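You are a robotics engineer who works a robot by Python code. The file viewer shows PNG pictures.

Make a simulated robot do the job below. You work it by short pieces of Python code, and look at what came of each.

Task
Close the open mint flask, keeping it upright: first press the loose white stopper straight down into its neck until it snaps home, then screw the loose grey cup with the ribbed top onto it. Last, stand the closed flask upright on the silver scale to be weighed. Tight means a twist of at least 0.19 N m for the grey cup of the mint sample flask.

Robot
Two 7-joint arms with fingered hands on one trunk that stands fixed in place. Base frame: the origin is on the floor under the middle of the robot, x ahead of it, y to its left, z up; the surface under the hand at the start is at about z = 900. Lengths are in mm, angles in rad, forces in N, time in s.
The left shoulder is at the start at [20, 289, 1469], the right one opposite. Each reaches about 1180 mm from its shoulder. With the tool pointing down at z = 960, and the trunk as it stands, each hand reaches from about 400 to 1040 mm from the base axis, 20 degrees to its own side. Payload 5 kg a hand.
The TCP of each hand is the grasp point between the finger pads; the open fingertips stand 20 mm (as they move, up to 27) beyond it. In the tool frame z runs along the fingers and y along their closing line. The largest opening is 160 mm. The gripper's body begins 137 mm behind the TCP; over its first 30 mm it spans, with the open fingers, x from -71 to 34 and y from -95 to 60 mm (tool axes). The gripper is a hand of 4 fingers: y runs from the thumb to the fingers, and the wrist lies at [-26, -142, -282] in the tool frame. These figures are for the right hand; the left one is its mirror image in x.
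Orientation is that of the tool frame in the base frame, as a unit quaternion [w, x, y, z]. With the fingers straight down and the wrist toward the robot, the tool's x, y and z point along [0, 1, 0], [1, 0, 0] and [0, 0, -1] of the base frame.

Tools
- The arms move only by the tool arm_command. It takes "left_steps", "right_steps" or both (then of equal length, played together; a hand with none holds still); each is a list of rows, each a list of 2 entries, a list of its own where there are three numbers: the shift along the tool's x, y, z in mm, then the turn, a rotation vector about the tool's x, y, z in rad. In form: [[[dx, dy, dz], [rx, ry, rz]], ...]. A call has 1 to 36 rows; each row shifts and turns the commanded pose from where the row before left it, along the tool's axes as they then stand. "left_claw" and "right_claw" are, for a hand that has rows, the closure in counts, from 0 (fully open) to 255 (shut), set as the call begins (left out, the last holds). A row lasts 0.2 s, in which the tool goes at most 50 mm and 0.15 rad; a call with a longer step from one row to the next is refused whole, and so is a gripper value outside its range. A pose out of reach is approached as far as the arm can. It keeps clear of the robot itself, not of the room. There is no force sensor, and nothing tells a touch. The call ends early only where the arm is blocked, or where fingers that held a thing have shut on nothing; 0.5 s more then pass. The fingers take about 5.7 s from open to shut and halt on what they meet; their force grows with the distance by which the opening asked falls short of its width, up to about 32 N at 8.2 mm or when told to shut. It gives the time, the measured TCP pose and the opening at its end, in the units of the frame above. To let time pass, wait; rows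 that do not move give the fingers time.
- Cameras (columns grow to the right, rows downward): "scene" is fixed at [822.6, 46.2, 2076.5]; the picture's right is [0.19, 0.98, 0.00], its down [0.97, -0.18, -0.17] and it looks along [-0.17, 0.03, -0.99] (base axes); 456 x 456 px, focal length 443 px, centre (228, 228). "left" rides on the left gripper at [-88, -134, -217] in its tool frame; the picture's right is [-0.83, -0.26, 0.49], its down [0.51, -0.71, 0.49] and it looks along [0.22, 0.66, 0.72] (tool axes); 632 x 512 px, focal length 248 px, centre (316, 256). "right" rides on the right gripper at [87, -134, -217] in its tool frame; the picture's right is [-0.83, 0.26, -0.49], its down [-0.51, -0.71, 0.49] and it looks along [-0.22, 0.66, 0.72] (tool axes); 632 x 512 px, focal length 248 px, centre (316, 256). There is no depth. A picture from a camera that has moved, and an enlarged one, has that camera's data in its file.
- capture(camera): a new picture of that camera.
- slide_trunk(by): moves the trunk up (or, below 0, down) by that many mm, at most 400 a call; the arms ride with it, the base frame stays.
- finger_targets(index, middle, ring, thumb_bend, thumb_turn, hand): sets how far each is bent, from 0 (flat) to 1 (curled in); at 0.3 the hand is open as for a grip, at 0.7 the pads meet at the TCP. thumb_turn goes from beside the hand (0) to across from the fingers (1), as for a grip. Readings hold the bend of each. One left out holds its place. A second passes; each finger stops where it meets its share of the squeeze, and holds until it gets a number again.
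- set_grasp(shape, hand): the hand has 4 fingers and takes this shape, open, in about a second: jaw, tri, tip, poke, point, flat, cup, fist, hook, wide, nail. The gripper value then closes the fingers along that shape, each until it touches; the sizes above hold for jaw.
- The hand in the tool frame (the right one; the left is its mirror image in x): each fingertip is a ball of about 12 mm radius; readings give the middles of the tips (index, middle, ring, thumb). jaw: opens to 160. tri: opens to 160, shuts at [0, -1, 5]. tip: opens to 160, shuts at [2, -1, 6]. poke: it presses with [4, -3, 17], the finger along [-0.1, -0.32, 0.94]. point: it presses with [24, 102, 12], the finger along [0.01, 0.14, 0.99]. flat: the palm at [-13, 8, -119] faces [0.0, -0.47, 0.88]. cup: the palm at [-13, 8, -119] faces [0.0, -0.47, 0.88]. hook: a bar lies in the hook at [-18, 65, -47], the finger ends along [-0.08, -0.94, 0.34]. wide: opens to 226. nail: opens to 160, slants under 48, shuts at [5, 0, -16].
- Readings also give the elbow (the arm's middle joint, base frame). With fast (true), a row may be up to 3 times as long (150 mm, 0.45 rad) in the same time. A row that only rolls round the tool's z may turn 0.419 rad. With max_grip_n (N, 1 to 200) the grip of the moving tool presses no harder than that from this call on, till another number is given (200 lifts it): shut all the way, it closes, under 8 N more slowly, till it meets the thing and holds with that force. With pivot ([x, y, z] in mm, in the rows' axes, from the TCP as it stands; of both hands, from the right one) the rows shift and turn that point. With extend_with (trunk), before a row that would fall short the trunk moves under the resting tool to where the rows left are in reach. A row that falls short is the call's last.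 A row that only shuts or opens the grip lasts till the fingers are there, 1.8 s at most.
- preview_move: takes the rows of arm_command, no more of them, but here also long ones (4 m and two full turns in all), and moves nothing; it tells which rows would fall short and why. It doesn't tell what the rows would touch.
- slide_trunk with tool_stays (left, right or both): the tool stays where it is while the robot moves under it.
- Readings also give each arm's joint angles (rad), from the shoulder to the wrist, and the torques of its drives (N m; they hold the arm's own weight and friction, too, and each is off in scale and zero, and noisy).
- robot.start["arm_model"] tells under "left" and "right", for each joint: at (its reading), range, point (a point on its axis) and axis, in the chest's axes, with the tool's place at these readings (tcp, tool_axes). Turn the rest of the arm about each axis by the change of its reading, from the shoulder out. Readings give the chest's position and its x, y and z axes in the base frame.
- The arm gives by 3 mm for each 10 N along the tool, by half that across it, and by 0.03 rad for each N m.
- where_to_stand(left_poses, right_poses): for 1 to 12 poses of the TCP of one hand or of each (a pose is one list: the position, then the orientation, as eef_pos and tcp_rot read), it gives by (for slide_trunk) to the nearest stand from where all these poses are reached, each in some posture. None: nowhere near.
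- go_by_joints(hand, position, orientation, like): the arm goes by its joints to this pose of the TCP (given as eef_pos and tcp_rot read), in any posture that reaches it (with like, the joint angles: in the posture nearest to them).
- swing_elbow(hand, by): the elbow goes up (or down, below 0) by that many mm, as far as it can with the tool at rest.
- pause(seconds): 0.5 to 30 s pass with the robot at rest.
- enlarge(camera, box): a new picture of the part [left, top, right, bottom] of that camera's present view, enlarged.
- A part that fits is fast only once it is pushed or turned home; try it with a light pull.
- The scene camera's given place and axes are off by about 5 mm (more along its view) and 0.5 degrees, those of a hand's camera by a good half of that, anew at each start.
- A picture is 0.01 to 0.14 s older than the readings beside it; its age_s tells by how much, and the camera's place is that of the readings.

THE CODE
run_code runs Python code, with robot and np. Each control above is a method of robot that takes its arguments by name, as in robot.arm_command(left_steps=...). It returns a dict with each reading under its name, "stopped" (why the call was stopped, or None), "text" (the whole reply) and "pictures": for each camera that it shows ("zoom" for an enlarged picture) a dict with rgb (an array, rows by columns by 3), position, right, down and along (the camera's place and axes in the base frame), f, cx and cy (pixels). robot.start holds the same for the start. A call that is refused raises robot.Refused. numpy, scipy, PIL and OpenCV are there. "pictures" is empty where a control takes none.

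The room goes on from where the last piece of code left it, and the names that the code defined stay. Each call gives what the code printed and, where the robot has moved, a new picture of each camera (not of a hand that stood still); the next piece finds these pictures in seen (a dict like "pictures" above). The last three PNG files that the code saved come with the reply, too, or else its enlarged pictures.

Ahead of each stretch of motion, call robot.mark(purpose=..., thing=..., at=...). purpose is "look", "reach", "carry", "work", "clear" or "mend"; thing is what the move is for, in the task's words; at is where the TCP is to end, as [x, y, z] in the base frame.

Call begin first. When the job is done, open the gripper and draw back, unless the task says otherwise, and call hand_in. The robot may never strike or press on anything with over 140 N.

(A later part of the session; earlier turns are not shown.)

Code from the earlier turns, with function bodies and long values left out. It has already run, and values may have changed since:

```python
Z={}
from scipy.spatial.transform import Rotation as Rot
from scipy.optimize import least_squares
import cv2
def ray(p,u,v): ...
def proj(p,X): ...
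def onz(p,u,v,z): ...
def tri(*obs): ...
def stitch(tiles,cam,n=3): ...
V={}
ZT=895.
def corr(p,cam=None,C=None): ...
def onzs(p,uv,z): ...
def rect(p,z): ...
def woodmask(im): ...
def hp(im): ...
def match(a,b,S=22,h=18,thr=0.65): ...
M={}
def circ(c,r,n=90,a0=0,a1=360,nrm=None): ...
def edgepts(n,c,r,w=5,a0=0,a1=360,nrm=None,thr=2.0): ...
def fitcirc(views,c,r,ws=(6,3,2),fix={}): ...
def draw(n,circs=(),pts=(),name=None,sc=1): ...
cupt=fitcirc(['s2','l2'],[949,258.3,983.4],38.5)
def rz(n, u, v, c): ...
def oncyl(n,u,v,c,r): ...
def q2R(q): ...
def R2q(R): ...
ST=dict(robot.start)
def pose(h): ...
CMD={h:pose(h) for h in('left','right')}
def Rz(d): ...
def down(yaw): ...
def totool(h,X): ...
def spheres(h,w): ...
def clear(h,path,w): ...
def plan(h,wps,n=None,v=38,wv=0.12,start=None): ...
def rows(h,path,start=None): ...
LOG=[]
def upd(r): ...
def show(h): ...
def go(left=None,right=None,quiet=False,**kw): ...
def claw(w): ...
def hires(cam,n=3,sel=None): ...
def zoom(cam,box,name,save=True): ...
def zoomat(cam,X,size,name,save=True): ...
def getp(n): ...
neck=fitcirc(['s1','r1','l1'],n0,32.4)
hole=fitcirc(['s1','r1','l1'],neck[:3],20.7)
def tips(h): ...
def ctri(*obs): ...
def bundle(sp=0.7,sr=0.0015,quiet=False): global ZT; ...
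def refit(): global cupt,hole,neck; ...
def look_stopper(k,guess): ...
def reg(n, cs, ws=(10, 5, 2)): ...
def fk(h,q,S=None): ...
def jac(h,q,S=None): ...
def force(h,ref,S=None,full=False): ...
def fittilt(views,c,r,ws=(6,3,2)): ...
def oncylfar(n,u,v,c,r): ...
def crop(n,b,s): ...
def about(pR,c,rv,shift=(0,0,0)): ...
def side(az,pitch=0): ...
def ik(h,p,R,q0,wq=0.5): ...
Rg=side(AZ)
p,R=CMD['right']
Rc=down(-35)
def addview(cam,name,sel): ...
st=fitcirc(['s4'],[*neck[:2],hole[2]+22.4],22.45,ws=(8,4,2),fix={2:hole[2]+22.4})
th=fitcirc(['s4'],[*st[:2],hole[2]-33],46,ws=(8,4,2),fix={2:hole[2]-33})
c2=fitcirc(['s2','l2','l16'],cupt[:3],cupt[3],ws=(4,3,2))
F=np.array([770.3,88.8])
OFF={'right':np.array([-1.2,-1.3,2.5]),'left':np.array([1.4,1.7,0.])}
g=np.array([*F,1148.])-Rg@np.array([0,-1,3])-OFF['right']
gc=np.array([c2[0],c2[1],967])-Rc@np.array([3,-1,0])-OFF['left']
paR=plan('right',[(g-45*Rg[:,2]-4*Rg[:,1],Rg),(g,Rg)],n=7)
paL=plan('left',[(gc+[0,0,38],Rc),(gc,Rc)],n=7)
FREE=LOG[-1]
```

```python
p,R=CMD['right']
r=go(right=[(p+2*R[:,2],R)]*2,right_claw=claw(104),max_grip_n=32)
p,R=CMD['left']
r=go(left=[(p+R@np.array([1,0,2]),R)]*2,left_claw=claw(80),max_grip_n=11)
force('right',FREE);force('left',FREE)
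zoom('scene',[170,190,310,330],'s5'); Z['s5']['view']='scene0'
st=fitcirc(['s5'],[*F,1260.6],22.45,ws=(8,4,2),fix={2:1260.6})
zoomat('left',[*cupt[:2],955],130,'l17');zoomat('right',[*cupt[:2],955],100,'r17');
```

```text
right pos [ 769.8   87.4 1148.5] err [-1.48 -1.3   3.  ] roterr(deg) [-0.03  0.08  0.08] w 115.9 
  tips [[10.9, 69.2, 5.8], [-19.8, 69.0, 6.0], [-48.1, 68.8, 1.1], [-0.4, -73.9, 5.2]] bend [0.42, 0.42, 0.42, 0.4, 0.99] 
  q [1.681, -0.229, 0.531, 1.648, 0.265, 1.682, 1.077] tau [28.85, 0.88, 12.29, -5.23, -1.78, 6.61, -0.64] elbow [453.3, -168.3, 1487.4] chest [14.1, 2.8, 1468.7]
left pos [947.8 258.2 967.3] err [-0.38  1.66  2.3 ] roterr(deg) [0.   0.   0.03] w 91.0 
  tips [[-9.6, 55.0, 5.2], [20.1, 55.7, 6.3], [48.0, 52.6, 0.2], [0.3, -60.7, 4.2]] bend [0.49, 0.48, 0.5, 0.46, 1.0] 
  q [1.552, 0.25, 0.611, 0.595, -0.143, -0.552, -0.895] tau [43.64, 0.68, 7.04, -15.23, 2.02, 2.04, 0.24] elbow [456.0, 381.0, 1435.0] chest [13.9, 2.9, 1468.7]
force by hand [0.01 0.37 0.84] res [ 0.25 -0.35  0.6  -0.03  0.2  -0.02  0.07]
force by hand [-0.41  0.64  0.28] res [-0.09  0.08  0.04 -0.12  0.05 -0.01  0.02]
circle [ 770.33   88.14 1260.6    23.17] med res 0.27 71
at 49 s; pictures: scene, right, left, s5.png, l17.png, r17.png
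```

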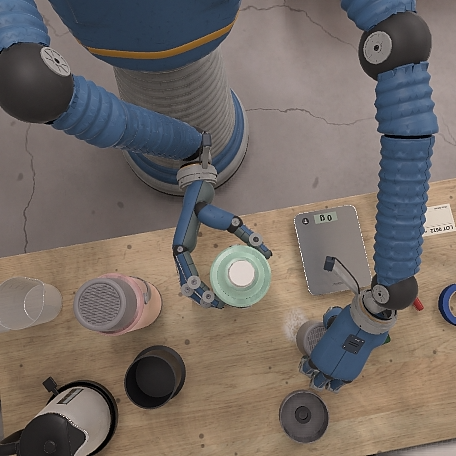

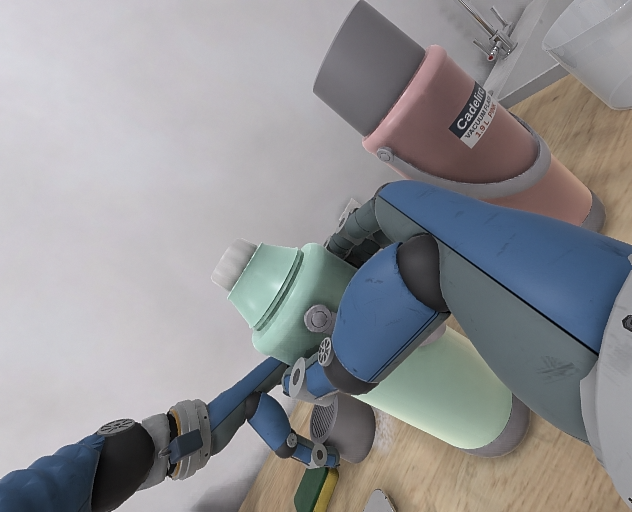

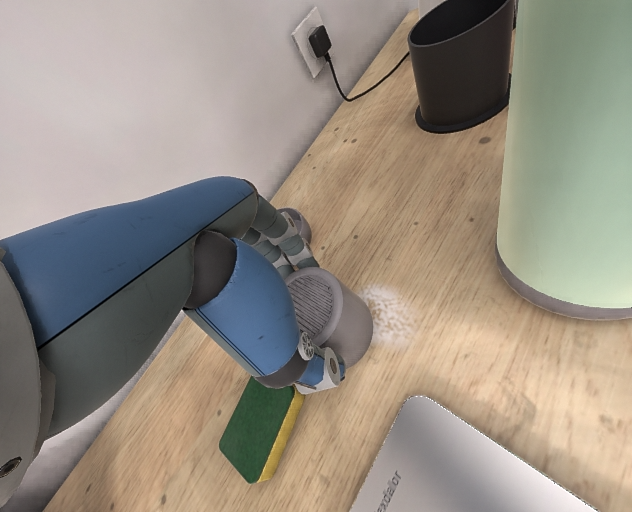

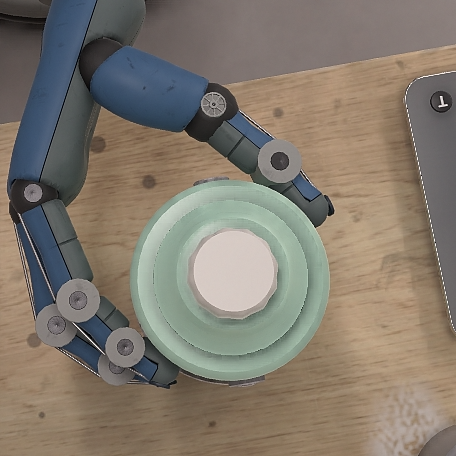

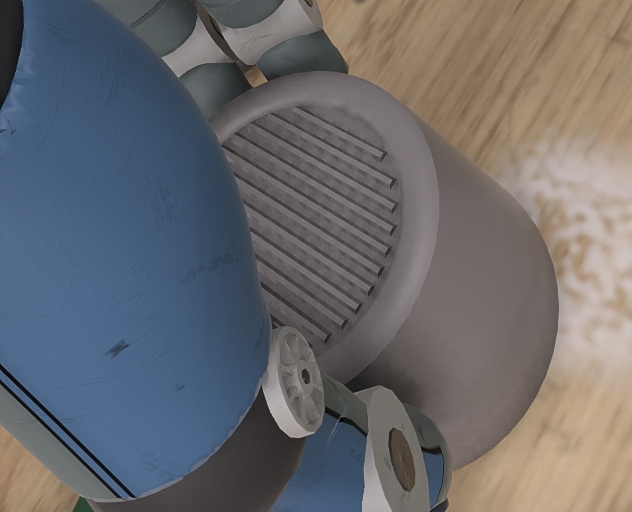

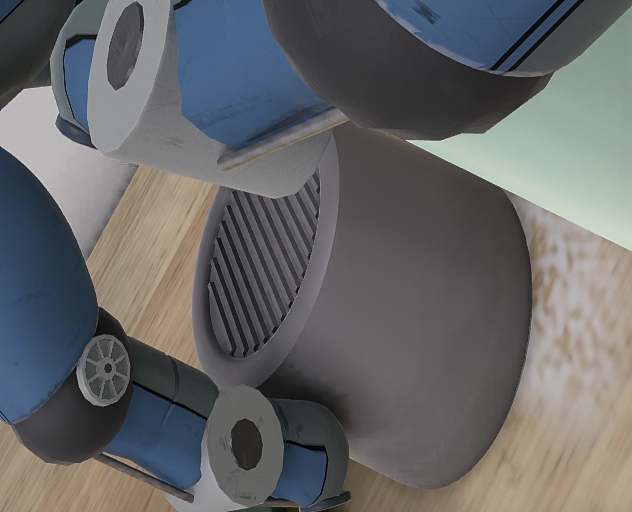

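```python
c3=fitcirc([('l17',-200,-20),('r17',60,260)],c2[:3],c2[3],ws=(6,3,2),fix={3:36.9})
CT=totool('left',[*c3[:2],ZT]); print(CT)
def cuppose(xy,zb,yaw,Q=np.eye(3)):
    R=down(yaw)@Q; return np.array([*xy,zb])-R@CT-OFF['left'],R
OFF['left']=np.array([0.3,1.5,1.8]); F=np.array([770.3,88.1])
for Y0 in (80,90,100):
    p,R=CMD['left']
    pa=plan('left',[(p+[0,0,45],R),(p+[-15,5,240],down(-20)),cuppose([880,200],1285,25),cuppose(F+[12,12],1287,Y0-8),cuppose(F,1272,Y0)],v=38,wv=0.125)
    print(Y0,len(pa),clear('left',pa,92))
    tail=[cuppose(F,1205,Y0)]+[cuppose(F,1205,y) for y in(45,0,-45,-90,-105,-120)]
    print(robot.preview_move(left_steps=rows('left',pa+tail))['text'])
for q,S in pa: b=q+S@CT; print(b.round(),np.hypot(*(b[:2]-F)).round())
```

```text
circle [950.94 260.75 980.03  36.9 ] med res 0.23 114
[ 3.89  1.11 66.63]
80 23 {'pink': 124.3, 'mint': 78.8, 'mintneck': 76.1, 'mintsh': 89.7, 'stopper': 59.3}
every row is in reach
left fingertips at the last pose, as now bent (base frame): [[731.0, 46.0, 1265.0], [756.0, 30.0, 1265.0], [782.0, 20.0, 1271.0], [797.0, 142.0, 1267.0]]
90 24 {'pink': 123.8, 'mint': 78.9, 'mintneck': 76.1, 'mintsh': 89.7, 'stopper': 59.2}
every row is in reach
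left fingertips at the last pose, as now bent (base frame): [[731.0, 46.0, 1265.0], [756.0, 31.0, 1265.0], [782.0, 20.0, 1271.0], [797.0, 142.0, 1267.0]]
100 26 {'pink': 126.0, 'mint': 78.8, 'mintneck': 76.1, 'mintsh': 89.7, 'stopper': 59.2}
every row is in reach
left fingertips at the last pose, as now bent (base frame): [[731.0, 46.0, 1265.0], [756.0, 30.0, 1265.0], [782.0, 20.0, 1271.0], [797.0, 142.0, 1267.0]]
[951. 259. 908.] 249.0
[951. 259. 935.] 249.0
[951. 259. 972.] 249.0
[ 949.  261. 1011.] 248.0
[ 946.  262. 1050.] 247.0
[ 942.  264. 1088.] 246.0
[ 938.  265. 1121.] 243.0
[ 933.  264. 1150.] 240.0
[ 927.  260. 1180.] 232.0
[ 919.  250. 1210.] 220.0
[ 910.  238. 1237.] 205.0
[ 900.  225. 1260.] 189.0
[ 890.  211. 1276.] 172.0
[ 881.  200. 1283.] 157.0
[ 871.  189. 1284.] 143.0
[ 862.  179. 1284.] 129.0
[ 852.  169. 1284.] 115.0
[ 842.  159. 1285.] 101.0
[ 832.  149. 1285.] 86.0
[ 821.  138. 1285.] 72.0
[ 811.  128. 1285.] 57.0
[ 801.  118. 1285.] 42.0
[ 791.  107. 1285.] 28.0
[ 780.   97. 1285.] 13.0
[ 773.   89. 1274.] 3.0
[ 770.   87. 1270.] 2.0
at 49 s; pictures: scene
```

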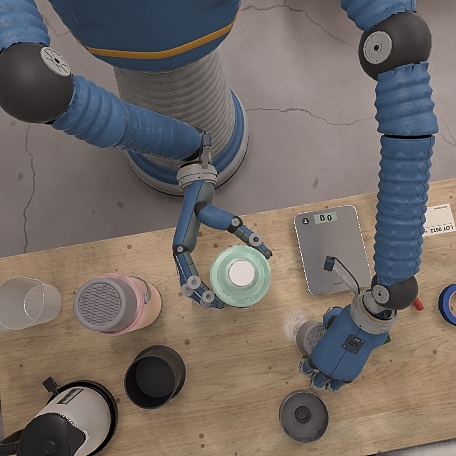

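```python
CT=np.array([4,-0.5,66.6]); Y0=95
p,R=CMD['left']
pa=plan('left',[(p+[0,0,45],R),(p+[-15,5,240],down(-20)),cuppose([880,200],1283,25),cuppose(F+[12,12],1285,Y0-8),cuppose(F,1272,Y0)],v=38,wv=0.125)
pa+=[cuppose(F,z,Y0) for z in(1262,1248,1236,1230)]
robot.mark(purpose='carry',thing='grey cup',at=cuppose(F,1204,Y0)[0].round().tolist())
r=go(left=pa); FREE=LOG[-1]
zoomat('left',[*F,1250],150,'l18');zoomat('right',[*F,1245],170,'r18');
```

```text
left pos [ 773.9   85.5 1297.4] err [-0.04 -1.95  2.6 ] roterr(deg) [ 0.   -0.11  0.16] w 85.9 
  tips [[-11.2, 55.3, 6.1], [20.8, 54.7, 6.0], [48.0, 49.1, 0.0], [-0.6, -59.2, 4.8]] bend [0.49, 0.49, 0.52, 0.49, 1.0] 
  q [2.152, -0.34, 0.335, 0.84, -0.641, -1.653, 2.215] tau [36.38, 8.94, -2.24, -16.88, -3.84, -1.72, 0.26] elbow [385.9, 127.3, 1671.0] chest [13.5, 0.8, 1468.6]
at 56 s; pictures: scene, left, l18.png, r18.png
```

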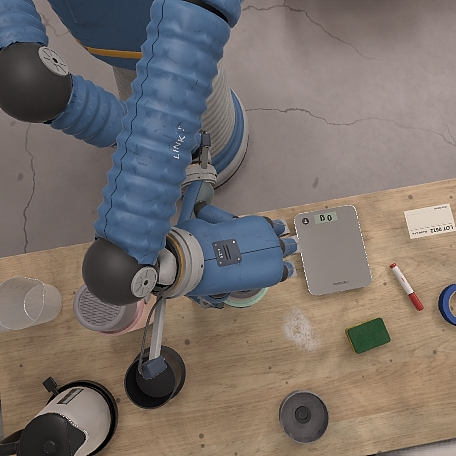

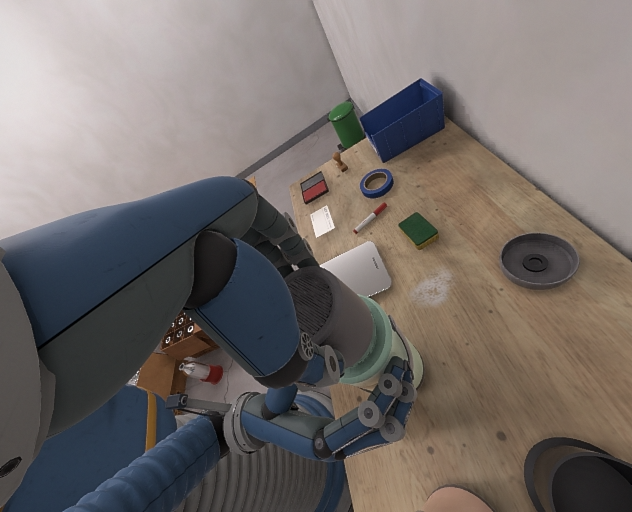

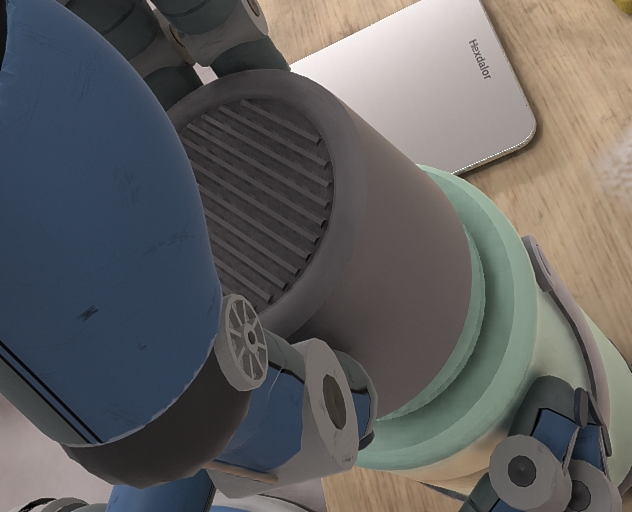

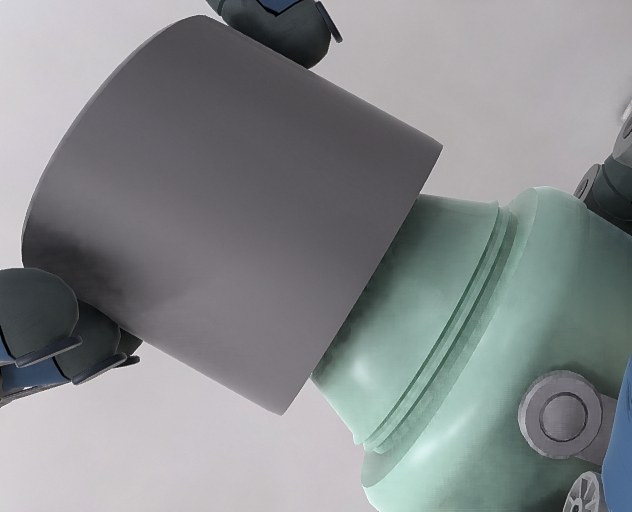

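```python
def lat(n,u,v,c):
    o,d=ray(getp(n),u,v); t=-((o[:2]-c[:2])@d[:2])/(d[:2]@d[:2]); X=o+t*d; e=X[:2]-c[:2]; return np.array([(d[0]*e[1]-d[1]*e[0])/np.linalg.norm(d[:2]),X[2]])
for nm,a,b in [('thread',(498,203),(357,443)),('cup bottom',(443,146),(281,415)),('cup mid',(325,76),(150,344)),('shoulder',(535,188),(366,487))]:
    A,B=lat('r18',*a,F),lat('r18',*b,F); print(nm,A,B,'mid',(A+B)/2)
print('cam',getp('r18')['position'],getp('l18')['position'])
reg('l18',[([*F,1205.2],46.17,-40,50),([*F,1196.6],56,-60,60)])
reg('r18',[([*F,1205.2],46.17,115,262),([*F,1196.6],56,115,262)],ws=(4,3,2))
cb=fitcirc([('l18',-50,40),('r18',115,262)],[*F,1231],49.5,ws=(10,5,2))
ct=fitcirc([('l18',-70,110)],[*F,cb[2]+80.5],36.9,ws=(8,4,2),fix={2:cb[2]+80.5})
xb=fittilt([('l18',-50,40),('r18',115,262)],cb,cb[3])
draw('l18',[cb,ct,[*F,1205.2,46.17]],sc=2);draw('r18',[cb,[*F,1205.2,46.17],[*F,1196.6,56]],sc=2);
```

```text
thread [ -45.64 1203.85] [  45.41 1204.68] mid [  -0.12 1204.26]
cup bottom [ -52.33 1229.5 ] [  48.01 1229.53] mid [  -2.16 1229.51]
cup mid [ -51.64 1272.45] [  46.59 1272.92] mid [  -2.52 1272.68]
shoulder [ -56.54 1196.07] [  55.74 1195.92] mid [  -0.4  1195.99]
cam [ 515.59   67.68 1238.61] [ 874.7   -38.73 1515.18]
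l18 shift [-1.71 -1.04] res 0.07
r18 shift [ 1.91 -0.51] res 0.16
circle [ 766.73   88.41 1225.75   52.61] med res 0.15 104
circle [ 768.14   88.7  1306.25   36.24] med res 0.06 77
centre [ 767.71   86.57 1228.05] tilt deg about x,y [-0.02 -3.1 ] 0.21
at 56 s; pictures: l18_o.png, r18_o.png
```

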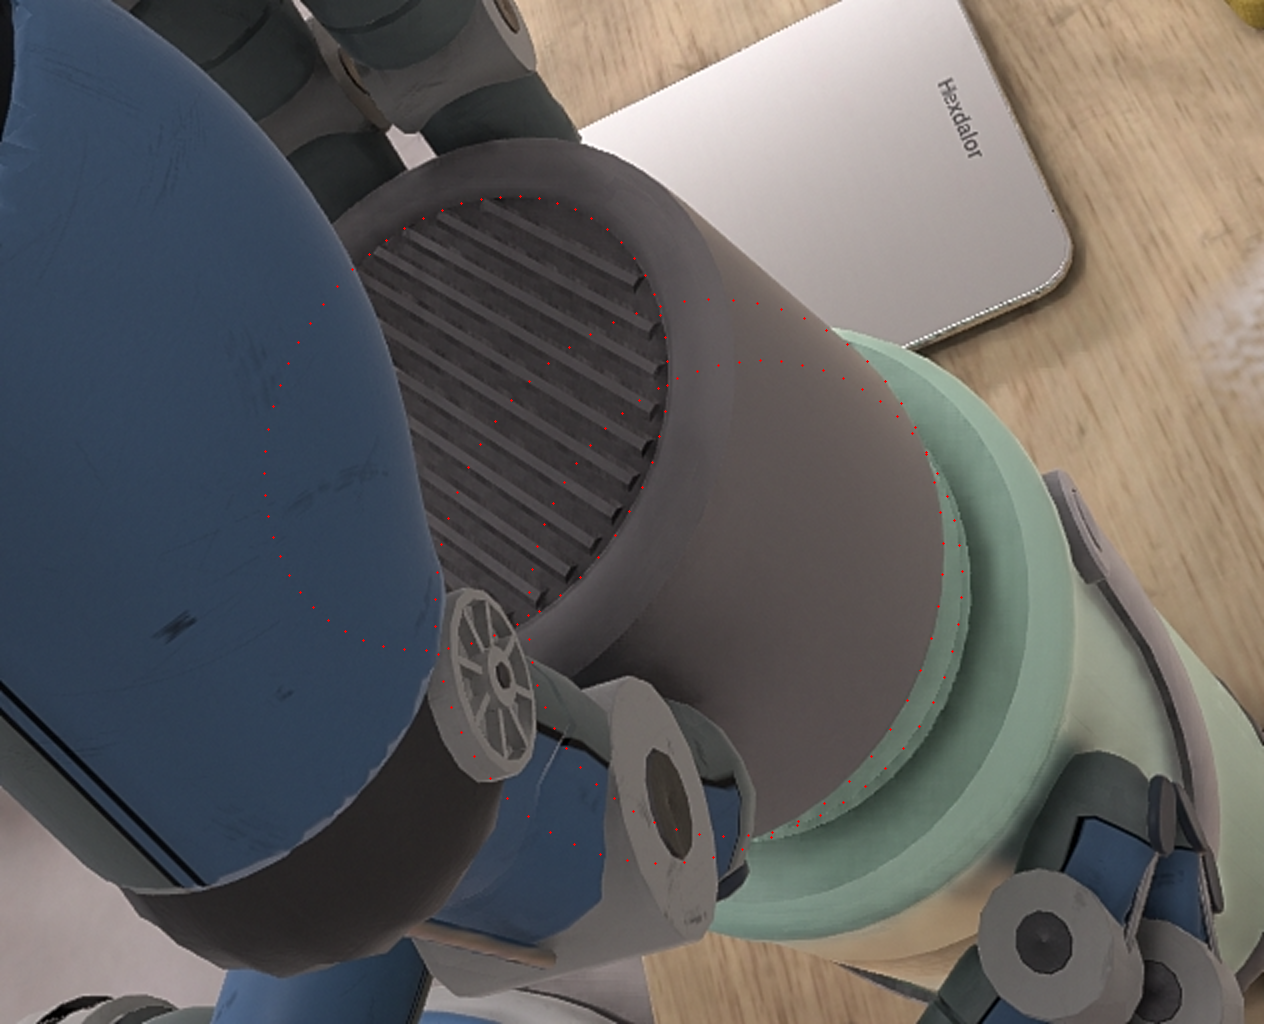

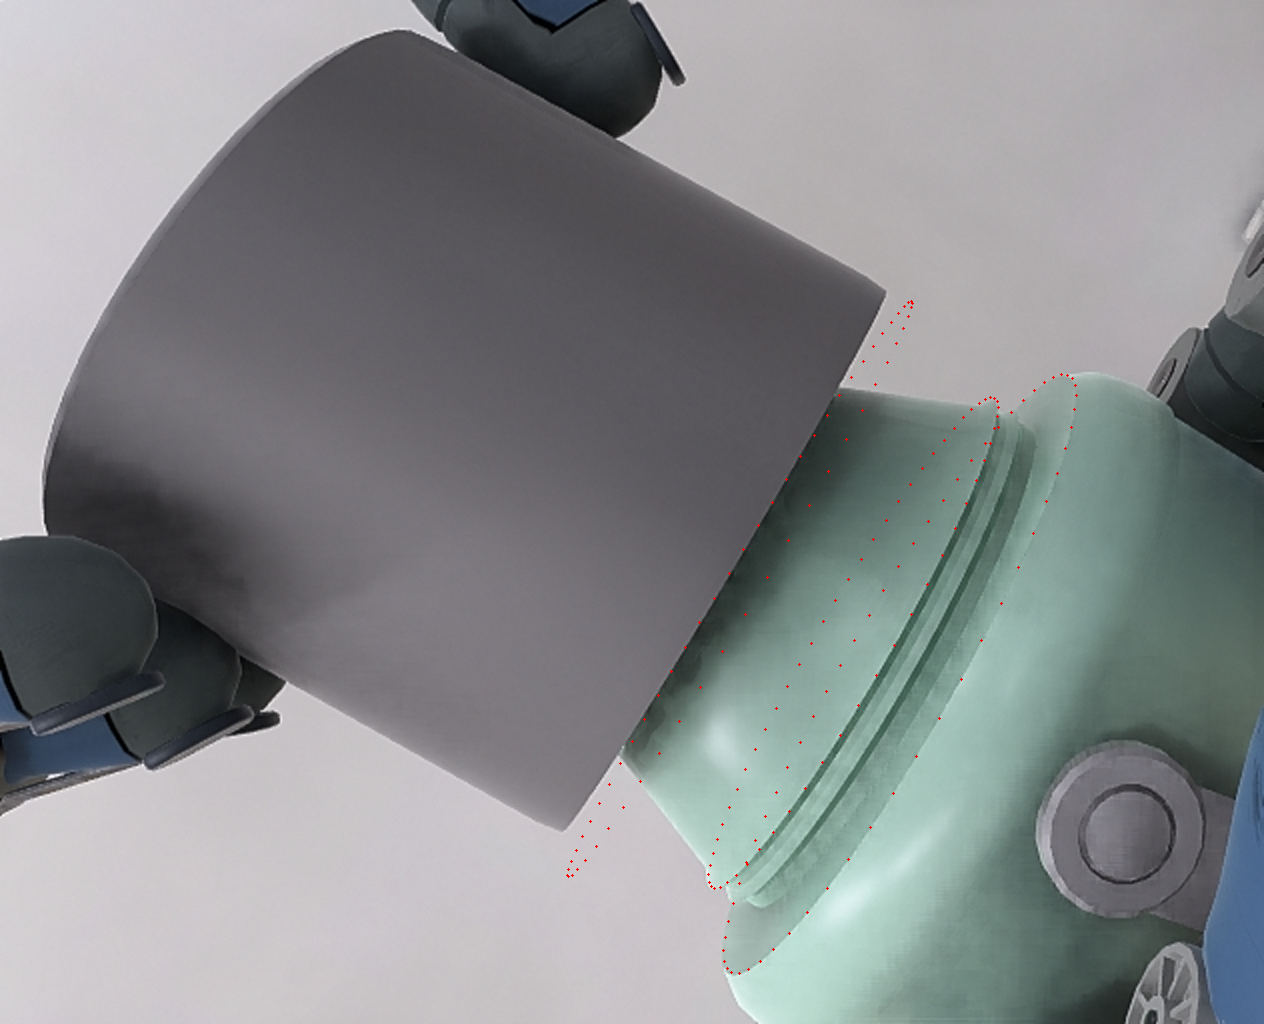

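```python
from scipy.spatial import cKDTree
def fitbody(items,x0,ws=(6,3,2),prior=(50,50,50,.2,.2)):
    # items: (view,h,r,a0,a1) circles of one body of revolution; x = base centre, tilt
    x=np.array(x0,float); x0=x.copy()
    cen=lambda x,h: x[:3]+Rot.from_rotvec([x[3],x[4],0]).apply([0,0,h])
    for w in ws:
        D=[(getp(n),edgepts(n,cen(x,h),r,w,a0,a1,nrm=x[3:],thr=1.5),h,r,a0,a1) for n,h,r,a0,a1 in items]
        def res(x):
            o=[]
            for p,e,h,r,a0,a1 in D:
                if len(e)==0: continue
                uv=proj(p,circ(cen(x,h),r,200,a0-8,a1+8,x[3:])); t=np.gradient(uv,axis=0); t/=np.linalg.norm(t,axis=1)[:,None]
                k=cKDTree(uv).query(e)[1]; d=e-uv[k]; o.append(d[:,0]*t[k,1]-d[:,1]*t[k,0])
            return np.concatenate(o+[(x-x0)/np.array(prior)])
        s=least_squares(res,x,loss='cauchy',f_scale=0.7,x_scale=[1,1,1,.02,.02]); x=s.x
    print('body',x[:3],'tilt',np.degrees(x[3:]),'res px',np.median(np.abs(s.fun)).round(2)); return x
xb=fitbody([('l18',0,49.8,-70,25),('r18',0,49.8,108,262),('l18',80.5,36.5,-70,110)],[F[0]-1,F[1]+2,1230.2,0,0],ws=(8,4,2))
xb=fitbody([('l18',0,49.8,-70,25),('r18',0,49.8,108,262)],[F[0]-1,F[1]+2,1230.2,0,0],ws=(8,4,2))
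draw('l18',[[*xb[:3],49.8],[*xb[:2],xb[2]+80.5,36.5]]);draw('r18',[[*xb[:3],49.8],[*xb[:2],xb[2]+78,47.8]]);
```

```text
body [ 770.55   85.52 1230.33] tilt [-0.26 -0.75] res px 0.26
body [ 770.38   85.79 1229.89] tilt [-0.2  -0.12] res px 0.2
at 56 s; pictures: l18_o.png, r18_o.png
```

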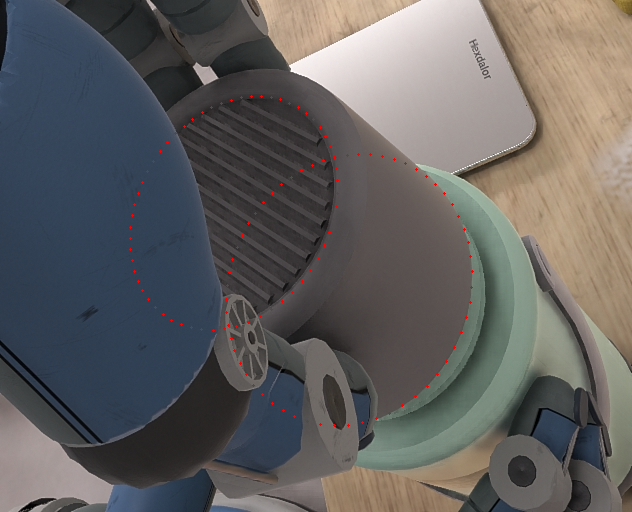

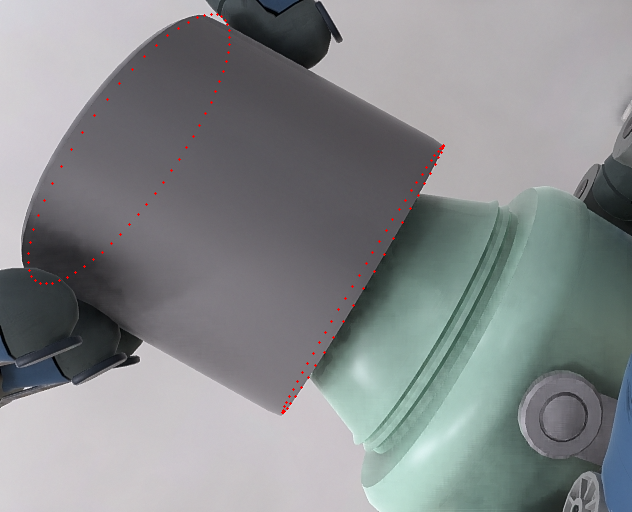

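```python
CT=np.array([4.5,-1.1,66.6]); p,R=CMD['left']
OFF['left']=np.array([770.4,85.7,1230.1])-(p+R@CT); print(OFF['left'])
pa=plan('left',[cuppose(F,1215,Y0),cuppose(F,1199,Y0)],n=7)
r=go(left=pa); force('left',FREE)
def look_cup(k,zg,yaw):
    l,rr='l%d'%k,'r%d'%k
    zoomat('left',[*F,1240],150,l,False);zoomat('right',[*F,1225],150,rr,False)
    a=yaw-147
    reg(l,[([*F,1196.6],56,a+10,a+80)]); reg(rr,[([*F,1196.6],56,108,262)],ws=(5,3,2))
    x=fitbody([(l,0,49.8,a-5,a+75),(rr,0,49.8,108,262)],[*F,zg,0,0],ws=(10,5,2),prior=(3,3,50,.05,.05))
    draw(l,[[*x[:3],49.8],[*F,1196.6,56]]);draw(rr,[[*x[:3],49.8],[*F,1196.6,56]]); return x
xb=look_cup(19,ST['left_eef_pos'][2]-67,Y0)
```

```text
[ 0.85 -0.26  1.9 ]
left pos [ 773.7   87.8 1268.8] err [-0.14 -2.05  5.1 ] roterr(deg) [ 0.35 -0.1   0.04] w 85.9 
  tips [[-11.4, 53.5, 6.0], [21.0, 54.2, 5.6], [48.0, 49.1, 0.0], [-1.1, -59.0, 5.2]] bend [0.49, 0.49, 0.52, 0.49, 1.0] 
  q [2.117, -0.312, 0.393, 0.867, -0.712, -1.634, 2.267] tau [34.17, 8.42, -1.11, -14.85, -3.16, -1.84, 0.18] elbow [395.9, 136.6, 1659.7] chest [13.3, 0.6, 1468.3]
force by hand [-1.64 -0.36 -2.8 ] res [ 0.19  0.25  0.5   0.53 -0.05  0.03  0.06]
l19 shift [-0.36  3.97] res 0.08
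r19 shift [1.71 1.63] res 0.14
body [ 770.7    88.23 1201.48] tilt [0.07 0.27] res px 0.24
at 58 s; pictures: scene, left, l19_o.png, r19_o.png
```

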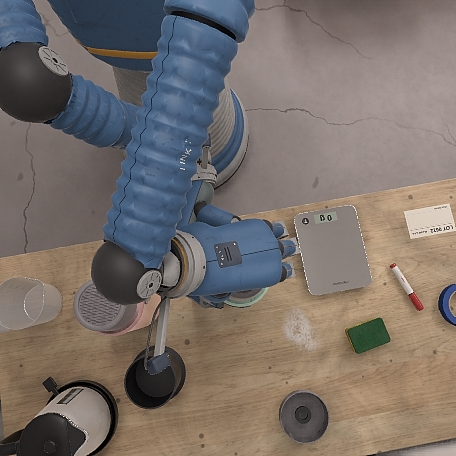

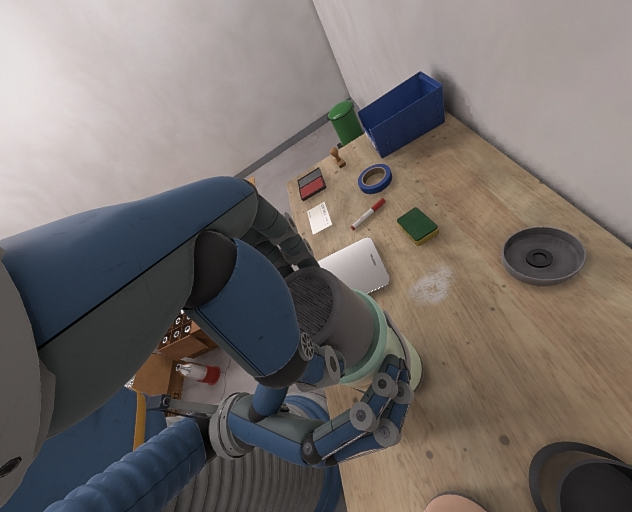

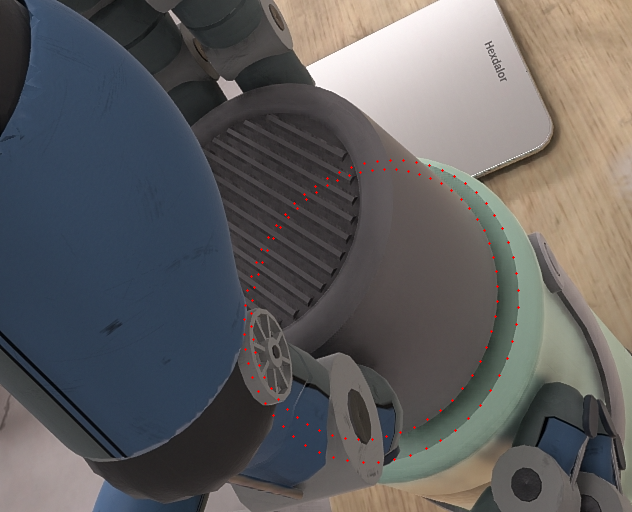

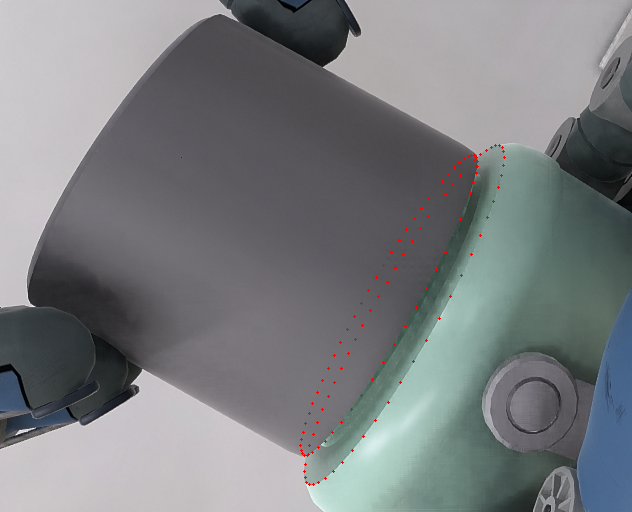

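```python
def stroke(y0,y1,z0,z1,step=8.2):
    n=int(np.ceil(abs(y1-y0)/step))+1; k=np.arange(n)+.5; sp=np.minimum(1,np.minimum(k,n-k)); u=np.cumsum(sp)/sp.sum()
    return [cuppose(F,z0+(z1-z0)*t,y0+(y1-y0)*t) for t in u]
pa=stroke(95,-115,1198.5,1196)
robot.mark(purpose='work',thing='grey cup',at=pa[-1][0].round().tolist())
B0=LOG[-1]
r=go(left=pa); show('right'); force('right',B0,full=True)
xb=look_cup(20,ST['left_eef_pos'][2]-67,-115)
```

```text
left pos [ 765.8   88.8 1267.2] err [ 0.89 -0.46  6.5 ] roterr(deg) [-0.16 -0.2   0.04] w 86.6 
  tips [[-9.8, 53.6, 7.0], [18.6, 53.3, 6.0], [48.0, 49.1, 0.0], [-1.5, -60.4, 5.0]] bend [0.49, 0.49, 0.52, 0.47, 0.99] 
  q [1.737, 0.26, 1.41, 0.764, -0.735, -1.553, -1.51] tau [37.83, -0.33, 11.83, -3.48, 3.6, 0.66, 0.09] elbow [455.7, 369.8, 1533.4] chest [13.4, 2.2, 1467.7]
right pos [ 769.6   87.  1148.1] err [-1.68 -1.7   2.6 ] roterr(deg) [-0.23 -0.08 -0.18] w 110.6 
  tips [[11.2, 67.3, 6.0], [-19.2, 67.9, 6.1], [-47.9, 67.8, 0.6], [0.1, -71.0, 5.4]] bend [0.43, 0.42, 0.42, 0.43, 0.99] 
  q [1.681, -0.23, 0.532, 1.644, 0.269, 1.681, 1.073] tau [28.85, -0.24, 13.36, -6.64, -2.24, 6.19, -0.53] elbow [451.2, -169.2, 1482.9] chest [13.4, 2.2, 1467.7]
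force by hand [-0.16  4.59 -0.33  0.11 -0.06 -0.73] res [ 0.15 -0.24 -0.25 -0.    0.03 -0.01  0.03]
l20 shift [-2.13 -4.02] res 0.08
r20 shift [ 2.34 -2.11] res 0.14
body [ 769.93   88.41 1199.32] tilt [0.17 0.18] res px 0.24
at 64 s; pictures: scene, left, l20_o.png, r20_o.png
```

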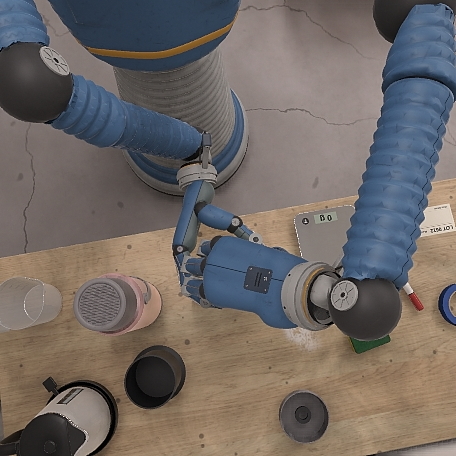

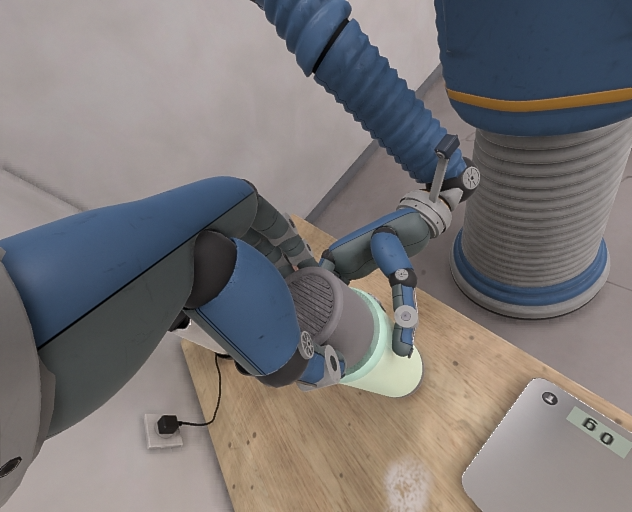

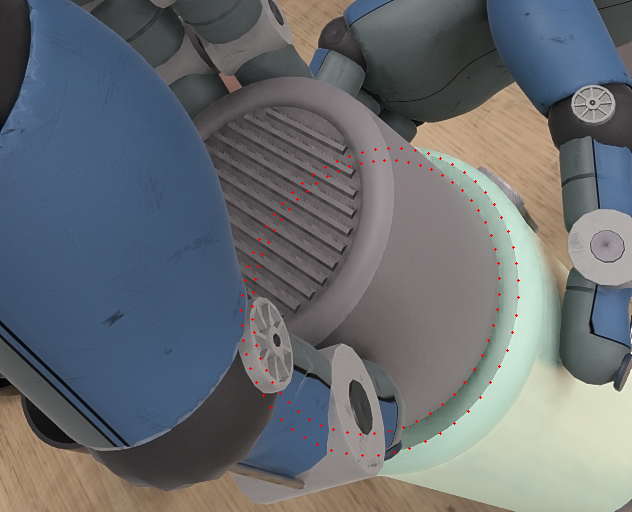

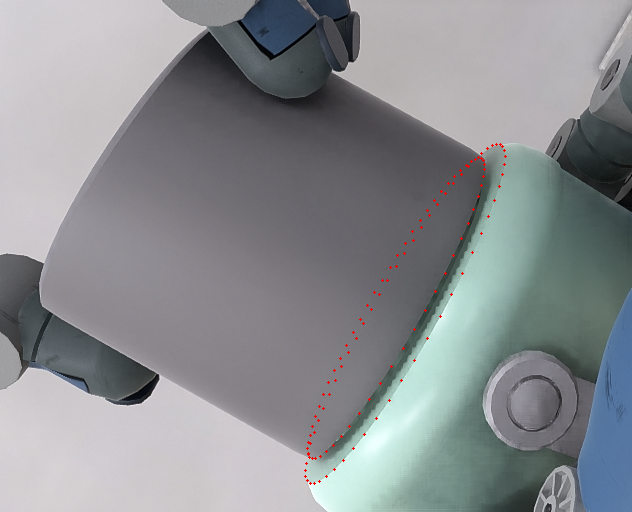

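```python
r=go(left=[cuppose(F,1198.5,-115)]*2,left_claw=claw(118))
def roll(dyaw,step=0.23,**kw):
    n=int(np.ceil(abs(np.radians(dyaw))/step))+1; k=np.arange(n)+.5; sp=np.minimum(1,np.minimum(k,n-k)); a=-np.radians(dyaw)*sp/sp.sum()
    r=robot.arm_command(left_steps=[[[0,0,0],[0,0,float(t)]] for t in a],pivot=[float(CT[0]),float(CT[1]),0],**kw); upd(r)
    p,R=CMD['left']; c=p+R@CT; R2=R@Rz(-dyaw); CMD['left']=(c-R2@CT,R2); show('left'); print(r['stopped']); return r
if ST['left_width']>112:
    try: r=roll(215)
    except robot.Refused as e:
        print(e); r=go(left=stroke(-115,100,1198.5,1198.5,8.4))
    FREE=LOG[-1]; print(totool('left',[*F,1199.3]))
```

```text
left pos [ 765.1   89.3 1265.3] err [0.19 0.04 2.1 ] roterr(deg) [-0.02 -0.11 -0.07] w 120.5 
  tips [[-10.8, 70.5, 7.6], [18.8, 70.0, 6.5], [48.6, 72.2, 0.2], [0.1, -72.8, 4.9]] bend [0.41, 0.41, 0.41, 0.39, 0.99] 
  q [1.737, 0.262, 1.408, 0.768, -0.735, -1.553, -1.508] tau [40.57, 0.67, 13.41, -4.1, 4.53, 0.18, 0.24] elbow [456.7, 372.1, 1536.6] chest [14.2, 1.2, 1467.3]
left pos [ 773.8   87.4 1265. ] err [ 0.11 -2.82  1.8 ] roterr(deg) [0.22 0.13 0.1 ] w 120.4 
  tips [[-10.8, 70.5, 7.6], [18.8, 70.0, 6.5], [48.6, 72.2, 0.2], [0.1, -72.8, 4.9]] bend [0.41, 0.41, 0.41, 0.39, 0.99] 
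  q [2.063, -0.298, 0.442, 0.787, -0.747, -1.719, 2.33] tau [37.3, 7.51, -0.29, -15.72, -3.51, -1.89, 0.22] elbow [407.2, 144.4, 1643.6] chest [12.8, 0.6, 1467.4]
None
[ 3.22  1.03 65.71]
at 69 s; pictures: scene, left
```

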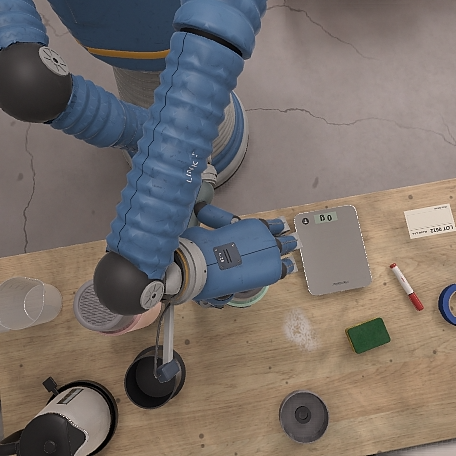

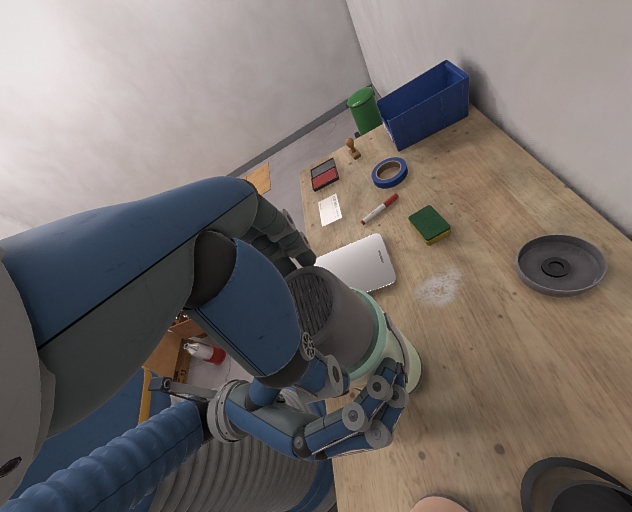

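```python
def ribs(n,zt,yaw):
    p=getp(n); g=np.arange(-34,34,0.25); xs,ys=np.meshgrid(g,g,indexing='ij')
    uv=(proj(p,np.stack([xs.ravel()+F[0],ys.ravel()+F[1],np.full(xs.size,zt)],1))-0.5).reshape(xs.shape+(2,)).astype(np.float32)
    im=cv2.remap(p['rgb'],uv[...,0],uv[...,1],cv2.INTER_LINEAR).astype(np.float32)
    m=(np.hypot(xs,ys)<31)&(cv2.erode((im[...,2]<im[...,0]*1.2).astype(np.uint8),np.ones((13,13)))>0)
    G=im.mean(2); G=G-cv2.GaussianBlur(G,(0,0),10); A=np.arange(0,180,0.25); sc=[]
    for a in np.radians(A):
        t=((xs*np.cos(a)+ys*np.sin(a))[m]*2+80).astype(int); s=np.bincount(t,G[m]); c=np.bincount(t); sc.append((s*s/np.maximum(c,1)).sum())
    a=A[np.argmax(sc)]; print('ribs',a,'rel. to hand',(a-yaw)%180); return a
def btn(n,u,v): print('pivot azimuth',oncyl(n,u,v,F,68))
r=go(left=[cuppose(F,1198.5,100)]*2,left_claw=claw(80),max_grip_n=11)
xb=look_cup(21,1199.3,100); ribs('l21',xb[2]+80.5,100); ribs('l19',1282,95); ribs('l20',1280,-115)
B0=LOG[-1]
r=go(left=stroke(100,-20,1198,1196)); show('right'); force('right',B0,full=True)
xb=look_cup(22,1198,-20); ribs('l22',xb[2]+80.5,-20)
```

```text
left pos [ 774.2   87.4 1264.5] err [ 0.51 -2.82  1.3 ] roterr(deg) [ 0.1   0.12 -0.13] w 85.6 
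  tips [[-11.4, 53.6, 6.8], [18.4, 54.1, 7.0], [48.2, 47.9, -0.4], [-0.1, -59.4, 5.2]] bend [0.49, 0.49, 0.53, 0.48, 1.0] 
  q [2.065, -0.297, 0.44, 0.789, -0.747, -1.716, 2.328] tau [37.27, 6.62, 0.72, -16.39, -3.18, -1.58, 0.16] elbow [407.2, 144.4, 1643.6] chest [13.0, 0.5, 1467.4]
l21 shift [-0.23 -0.02] res 0.09
r21 shift [ 5.27 -6.38] res 0.18
body [ 770.74   88.87 1198.45] tilt [ 2.11 -0.92] res px 0.25
ribs 10.25 rel. to hand 90.25
ribs 40.0 rel. to hand 125.0
ribs 10.5 rel. to hand 125.5
left pos [ 767.7   82.4 1263.5] err [-1.25 -1.35  2.8 ] roterr(deg) [ 0.16 -0.03 -0.36] w 85.7 
  tips [[-11.4, 53.6, 6.8], [19.5, 53.3, 6.3], [48.4, 47.3, -0.3], [0.7, -60.2, 5.0]] bend [0.5, 0.49, 0.53, 0.47, 1.0] 
  q [2.306, 0.307, 0.682, 1.665, -1.405, -0.518, 0.899] tau [32.23, 1.87, 12.02, -13.11, -1.07, 2.09, 0.2] elbow [358.1, 403.7, 1738.9] chest [12.7, 3.0, 1468.3]
right pos [ 768.8   86.6 1148.2] err [-2.48 -2.1   2.7 ] roterr(deg) [-0.31 -0.1  -0.1 ] w 109.4 
  tips [[10.4, 66.3, 5.7], [-18.8, 68.5, 5.6], [-47.5, 68.5, 0.6], [0.0, -71.6, 4.5]] bend [0.43, 0.42, 0.42, 0.43, 0.99] 
  q [1.679, -0.23, 0.531, 1.644, 0.267, 1.679, 1.073] tau [29.6, 1.49, 12.16, -6.37, -1.65, 6.38, -0.53] elbow [451.7, -169.2, 1486.5] chest [12.7, 3.0, 1468.3]
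force by hand [-0.26 -2.94  2.12 -0.21  0.42  0.7 ] res [ 0.37 -0.62 -0.64 -0.    0.08 -0.02  0.08]
l22 shift [4.53 0.18] res 0.08
r22 shift [ 4.97 -2.79] res 0.18
body [ 770.45   87.89 1196.36] tilt [-0.31  0.47] res px 0.25
ribs 70.25 rel. to hand 90.25
at 75 s; pictures: scene, left, r21_o.png, l22_o.png, r22_o.png
```

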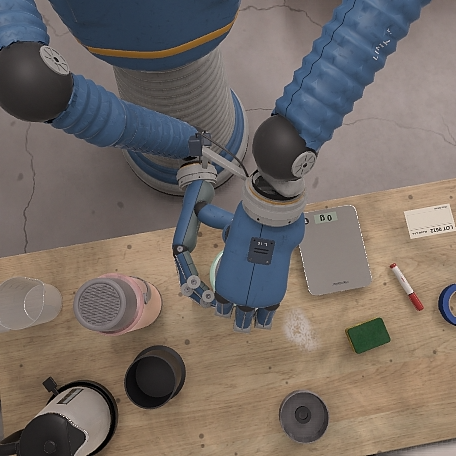

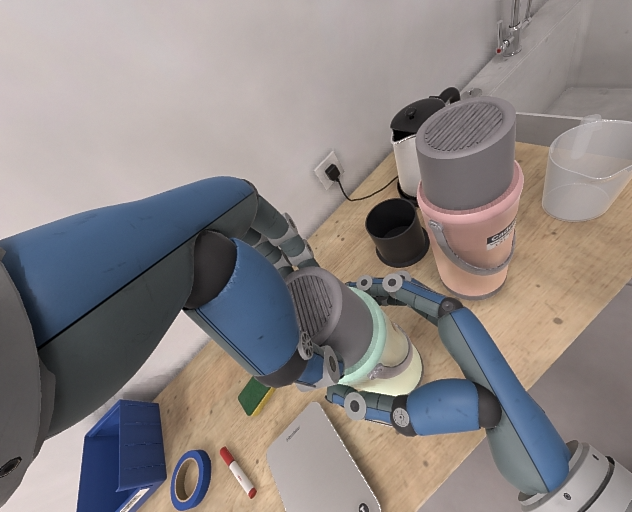

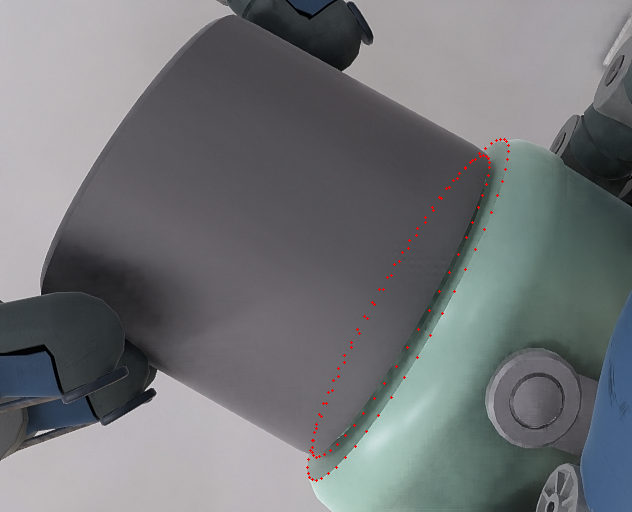

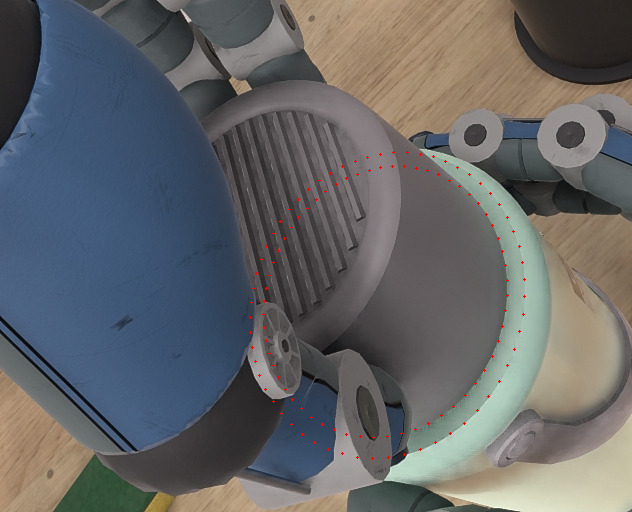

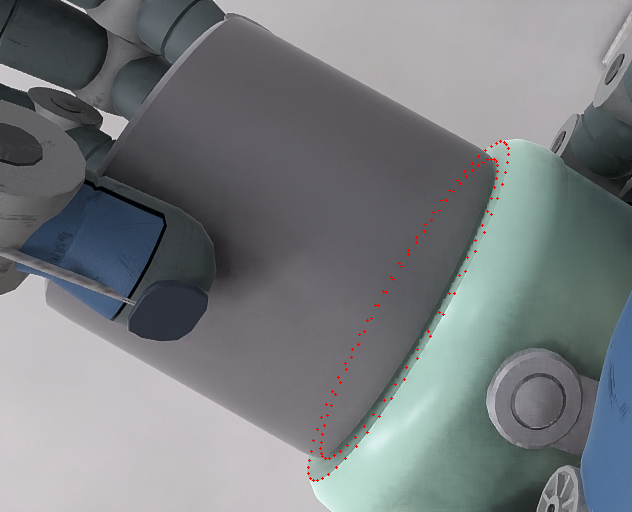

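```python
B0=LOG[-1]
r=go(left=stroke(-20,-65,1196,1195.5,7)); show('right'); force('right',B0,full=True)
xb=look_cup(23,1197,-65); ribs('l23',1277.5,-65)
```

```text
left pos [ 766.2   86.3 1262.9] err [0.36 0.84 2.7 ] roterr(deg) [-0.15 -0.39  1.02] w 84.5 
  tips [[-10.7, 55.3, 5.9], [19.7, 53.4, 6.2], [48.4, 47.3, -0.3], [-1.1, -59.0, 5.9]] bend [0.49, 0.5, 0.53, 0.49, 1.0] 
  q [1.934, 0.536, 1.175, 1.407, -0.967, -0.819, -0.456] tau [34.86, -0.72, 18.0, -4.84, 2.37, 1.91, -0.02] elbow [401.8, 487.0, 1595.4] chest [12.7, 3.7, 1467.7]
right pos [ 768.5   86.4 1148.3] err [-2.78 -2.3   2.8 ] roterr(deg) [-0.18  0.03 -1.1 ] w 111.5 
  tips [[10.4, 66.3, 5.7], [-18.7, 67.3, 5.6], [-47.5, 68.5, 0.6], [1.2, -70.5, 5.0]] bend [0.43, 0.42, 0.42, 0.42, 0.99] 
  q [1.677, -0.234, 0.539, 1.641, 0.283, 1.691, 1.066] tau [29.65, 2.73, 11.75, -6.89, -1.93, 5.72, -0.43] elbow [452.0, -168.1, 1484.9] chest [12.7, 3.7, 1467.7]
force by hand [ 3.21 -1.16 -0.95  0.16  0.09  1.03] res [-0.17  0.28  0.29  0.   -0.04  0.01 -0.04]
l23 shift [ 6.17 -2.26] res 0.06
r23 shift [-0.07 -3.22] res 0.3
body [ 770.75   87.25 1194.87] tilt [-0.68  0.26] res px 0.23
ribs 39.0 rel. to hand 104.0
at 77 s; pictures: scene, left, l23_o.png, r23_o.png
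```

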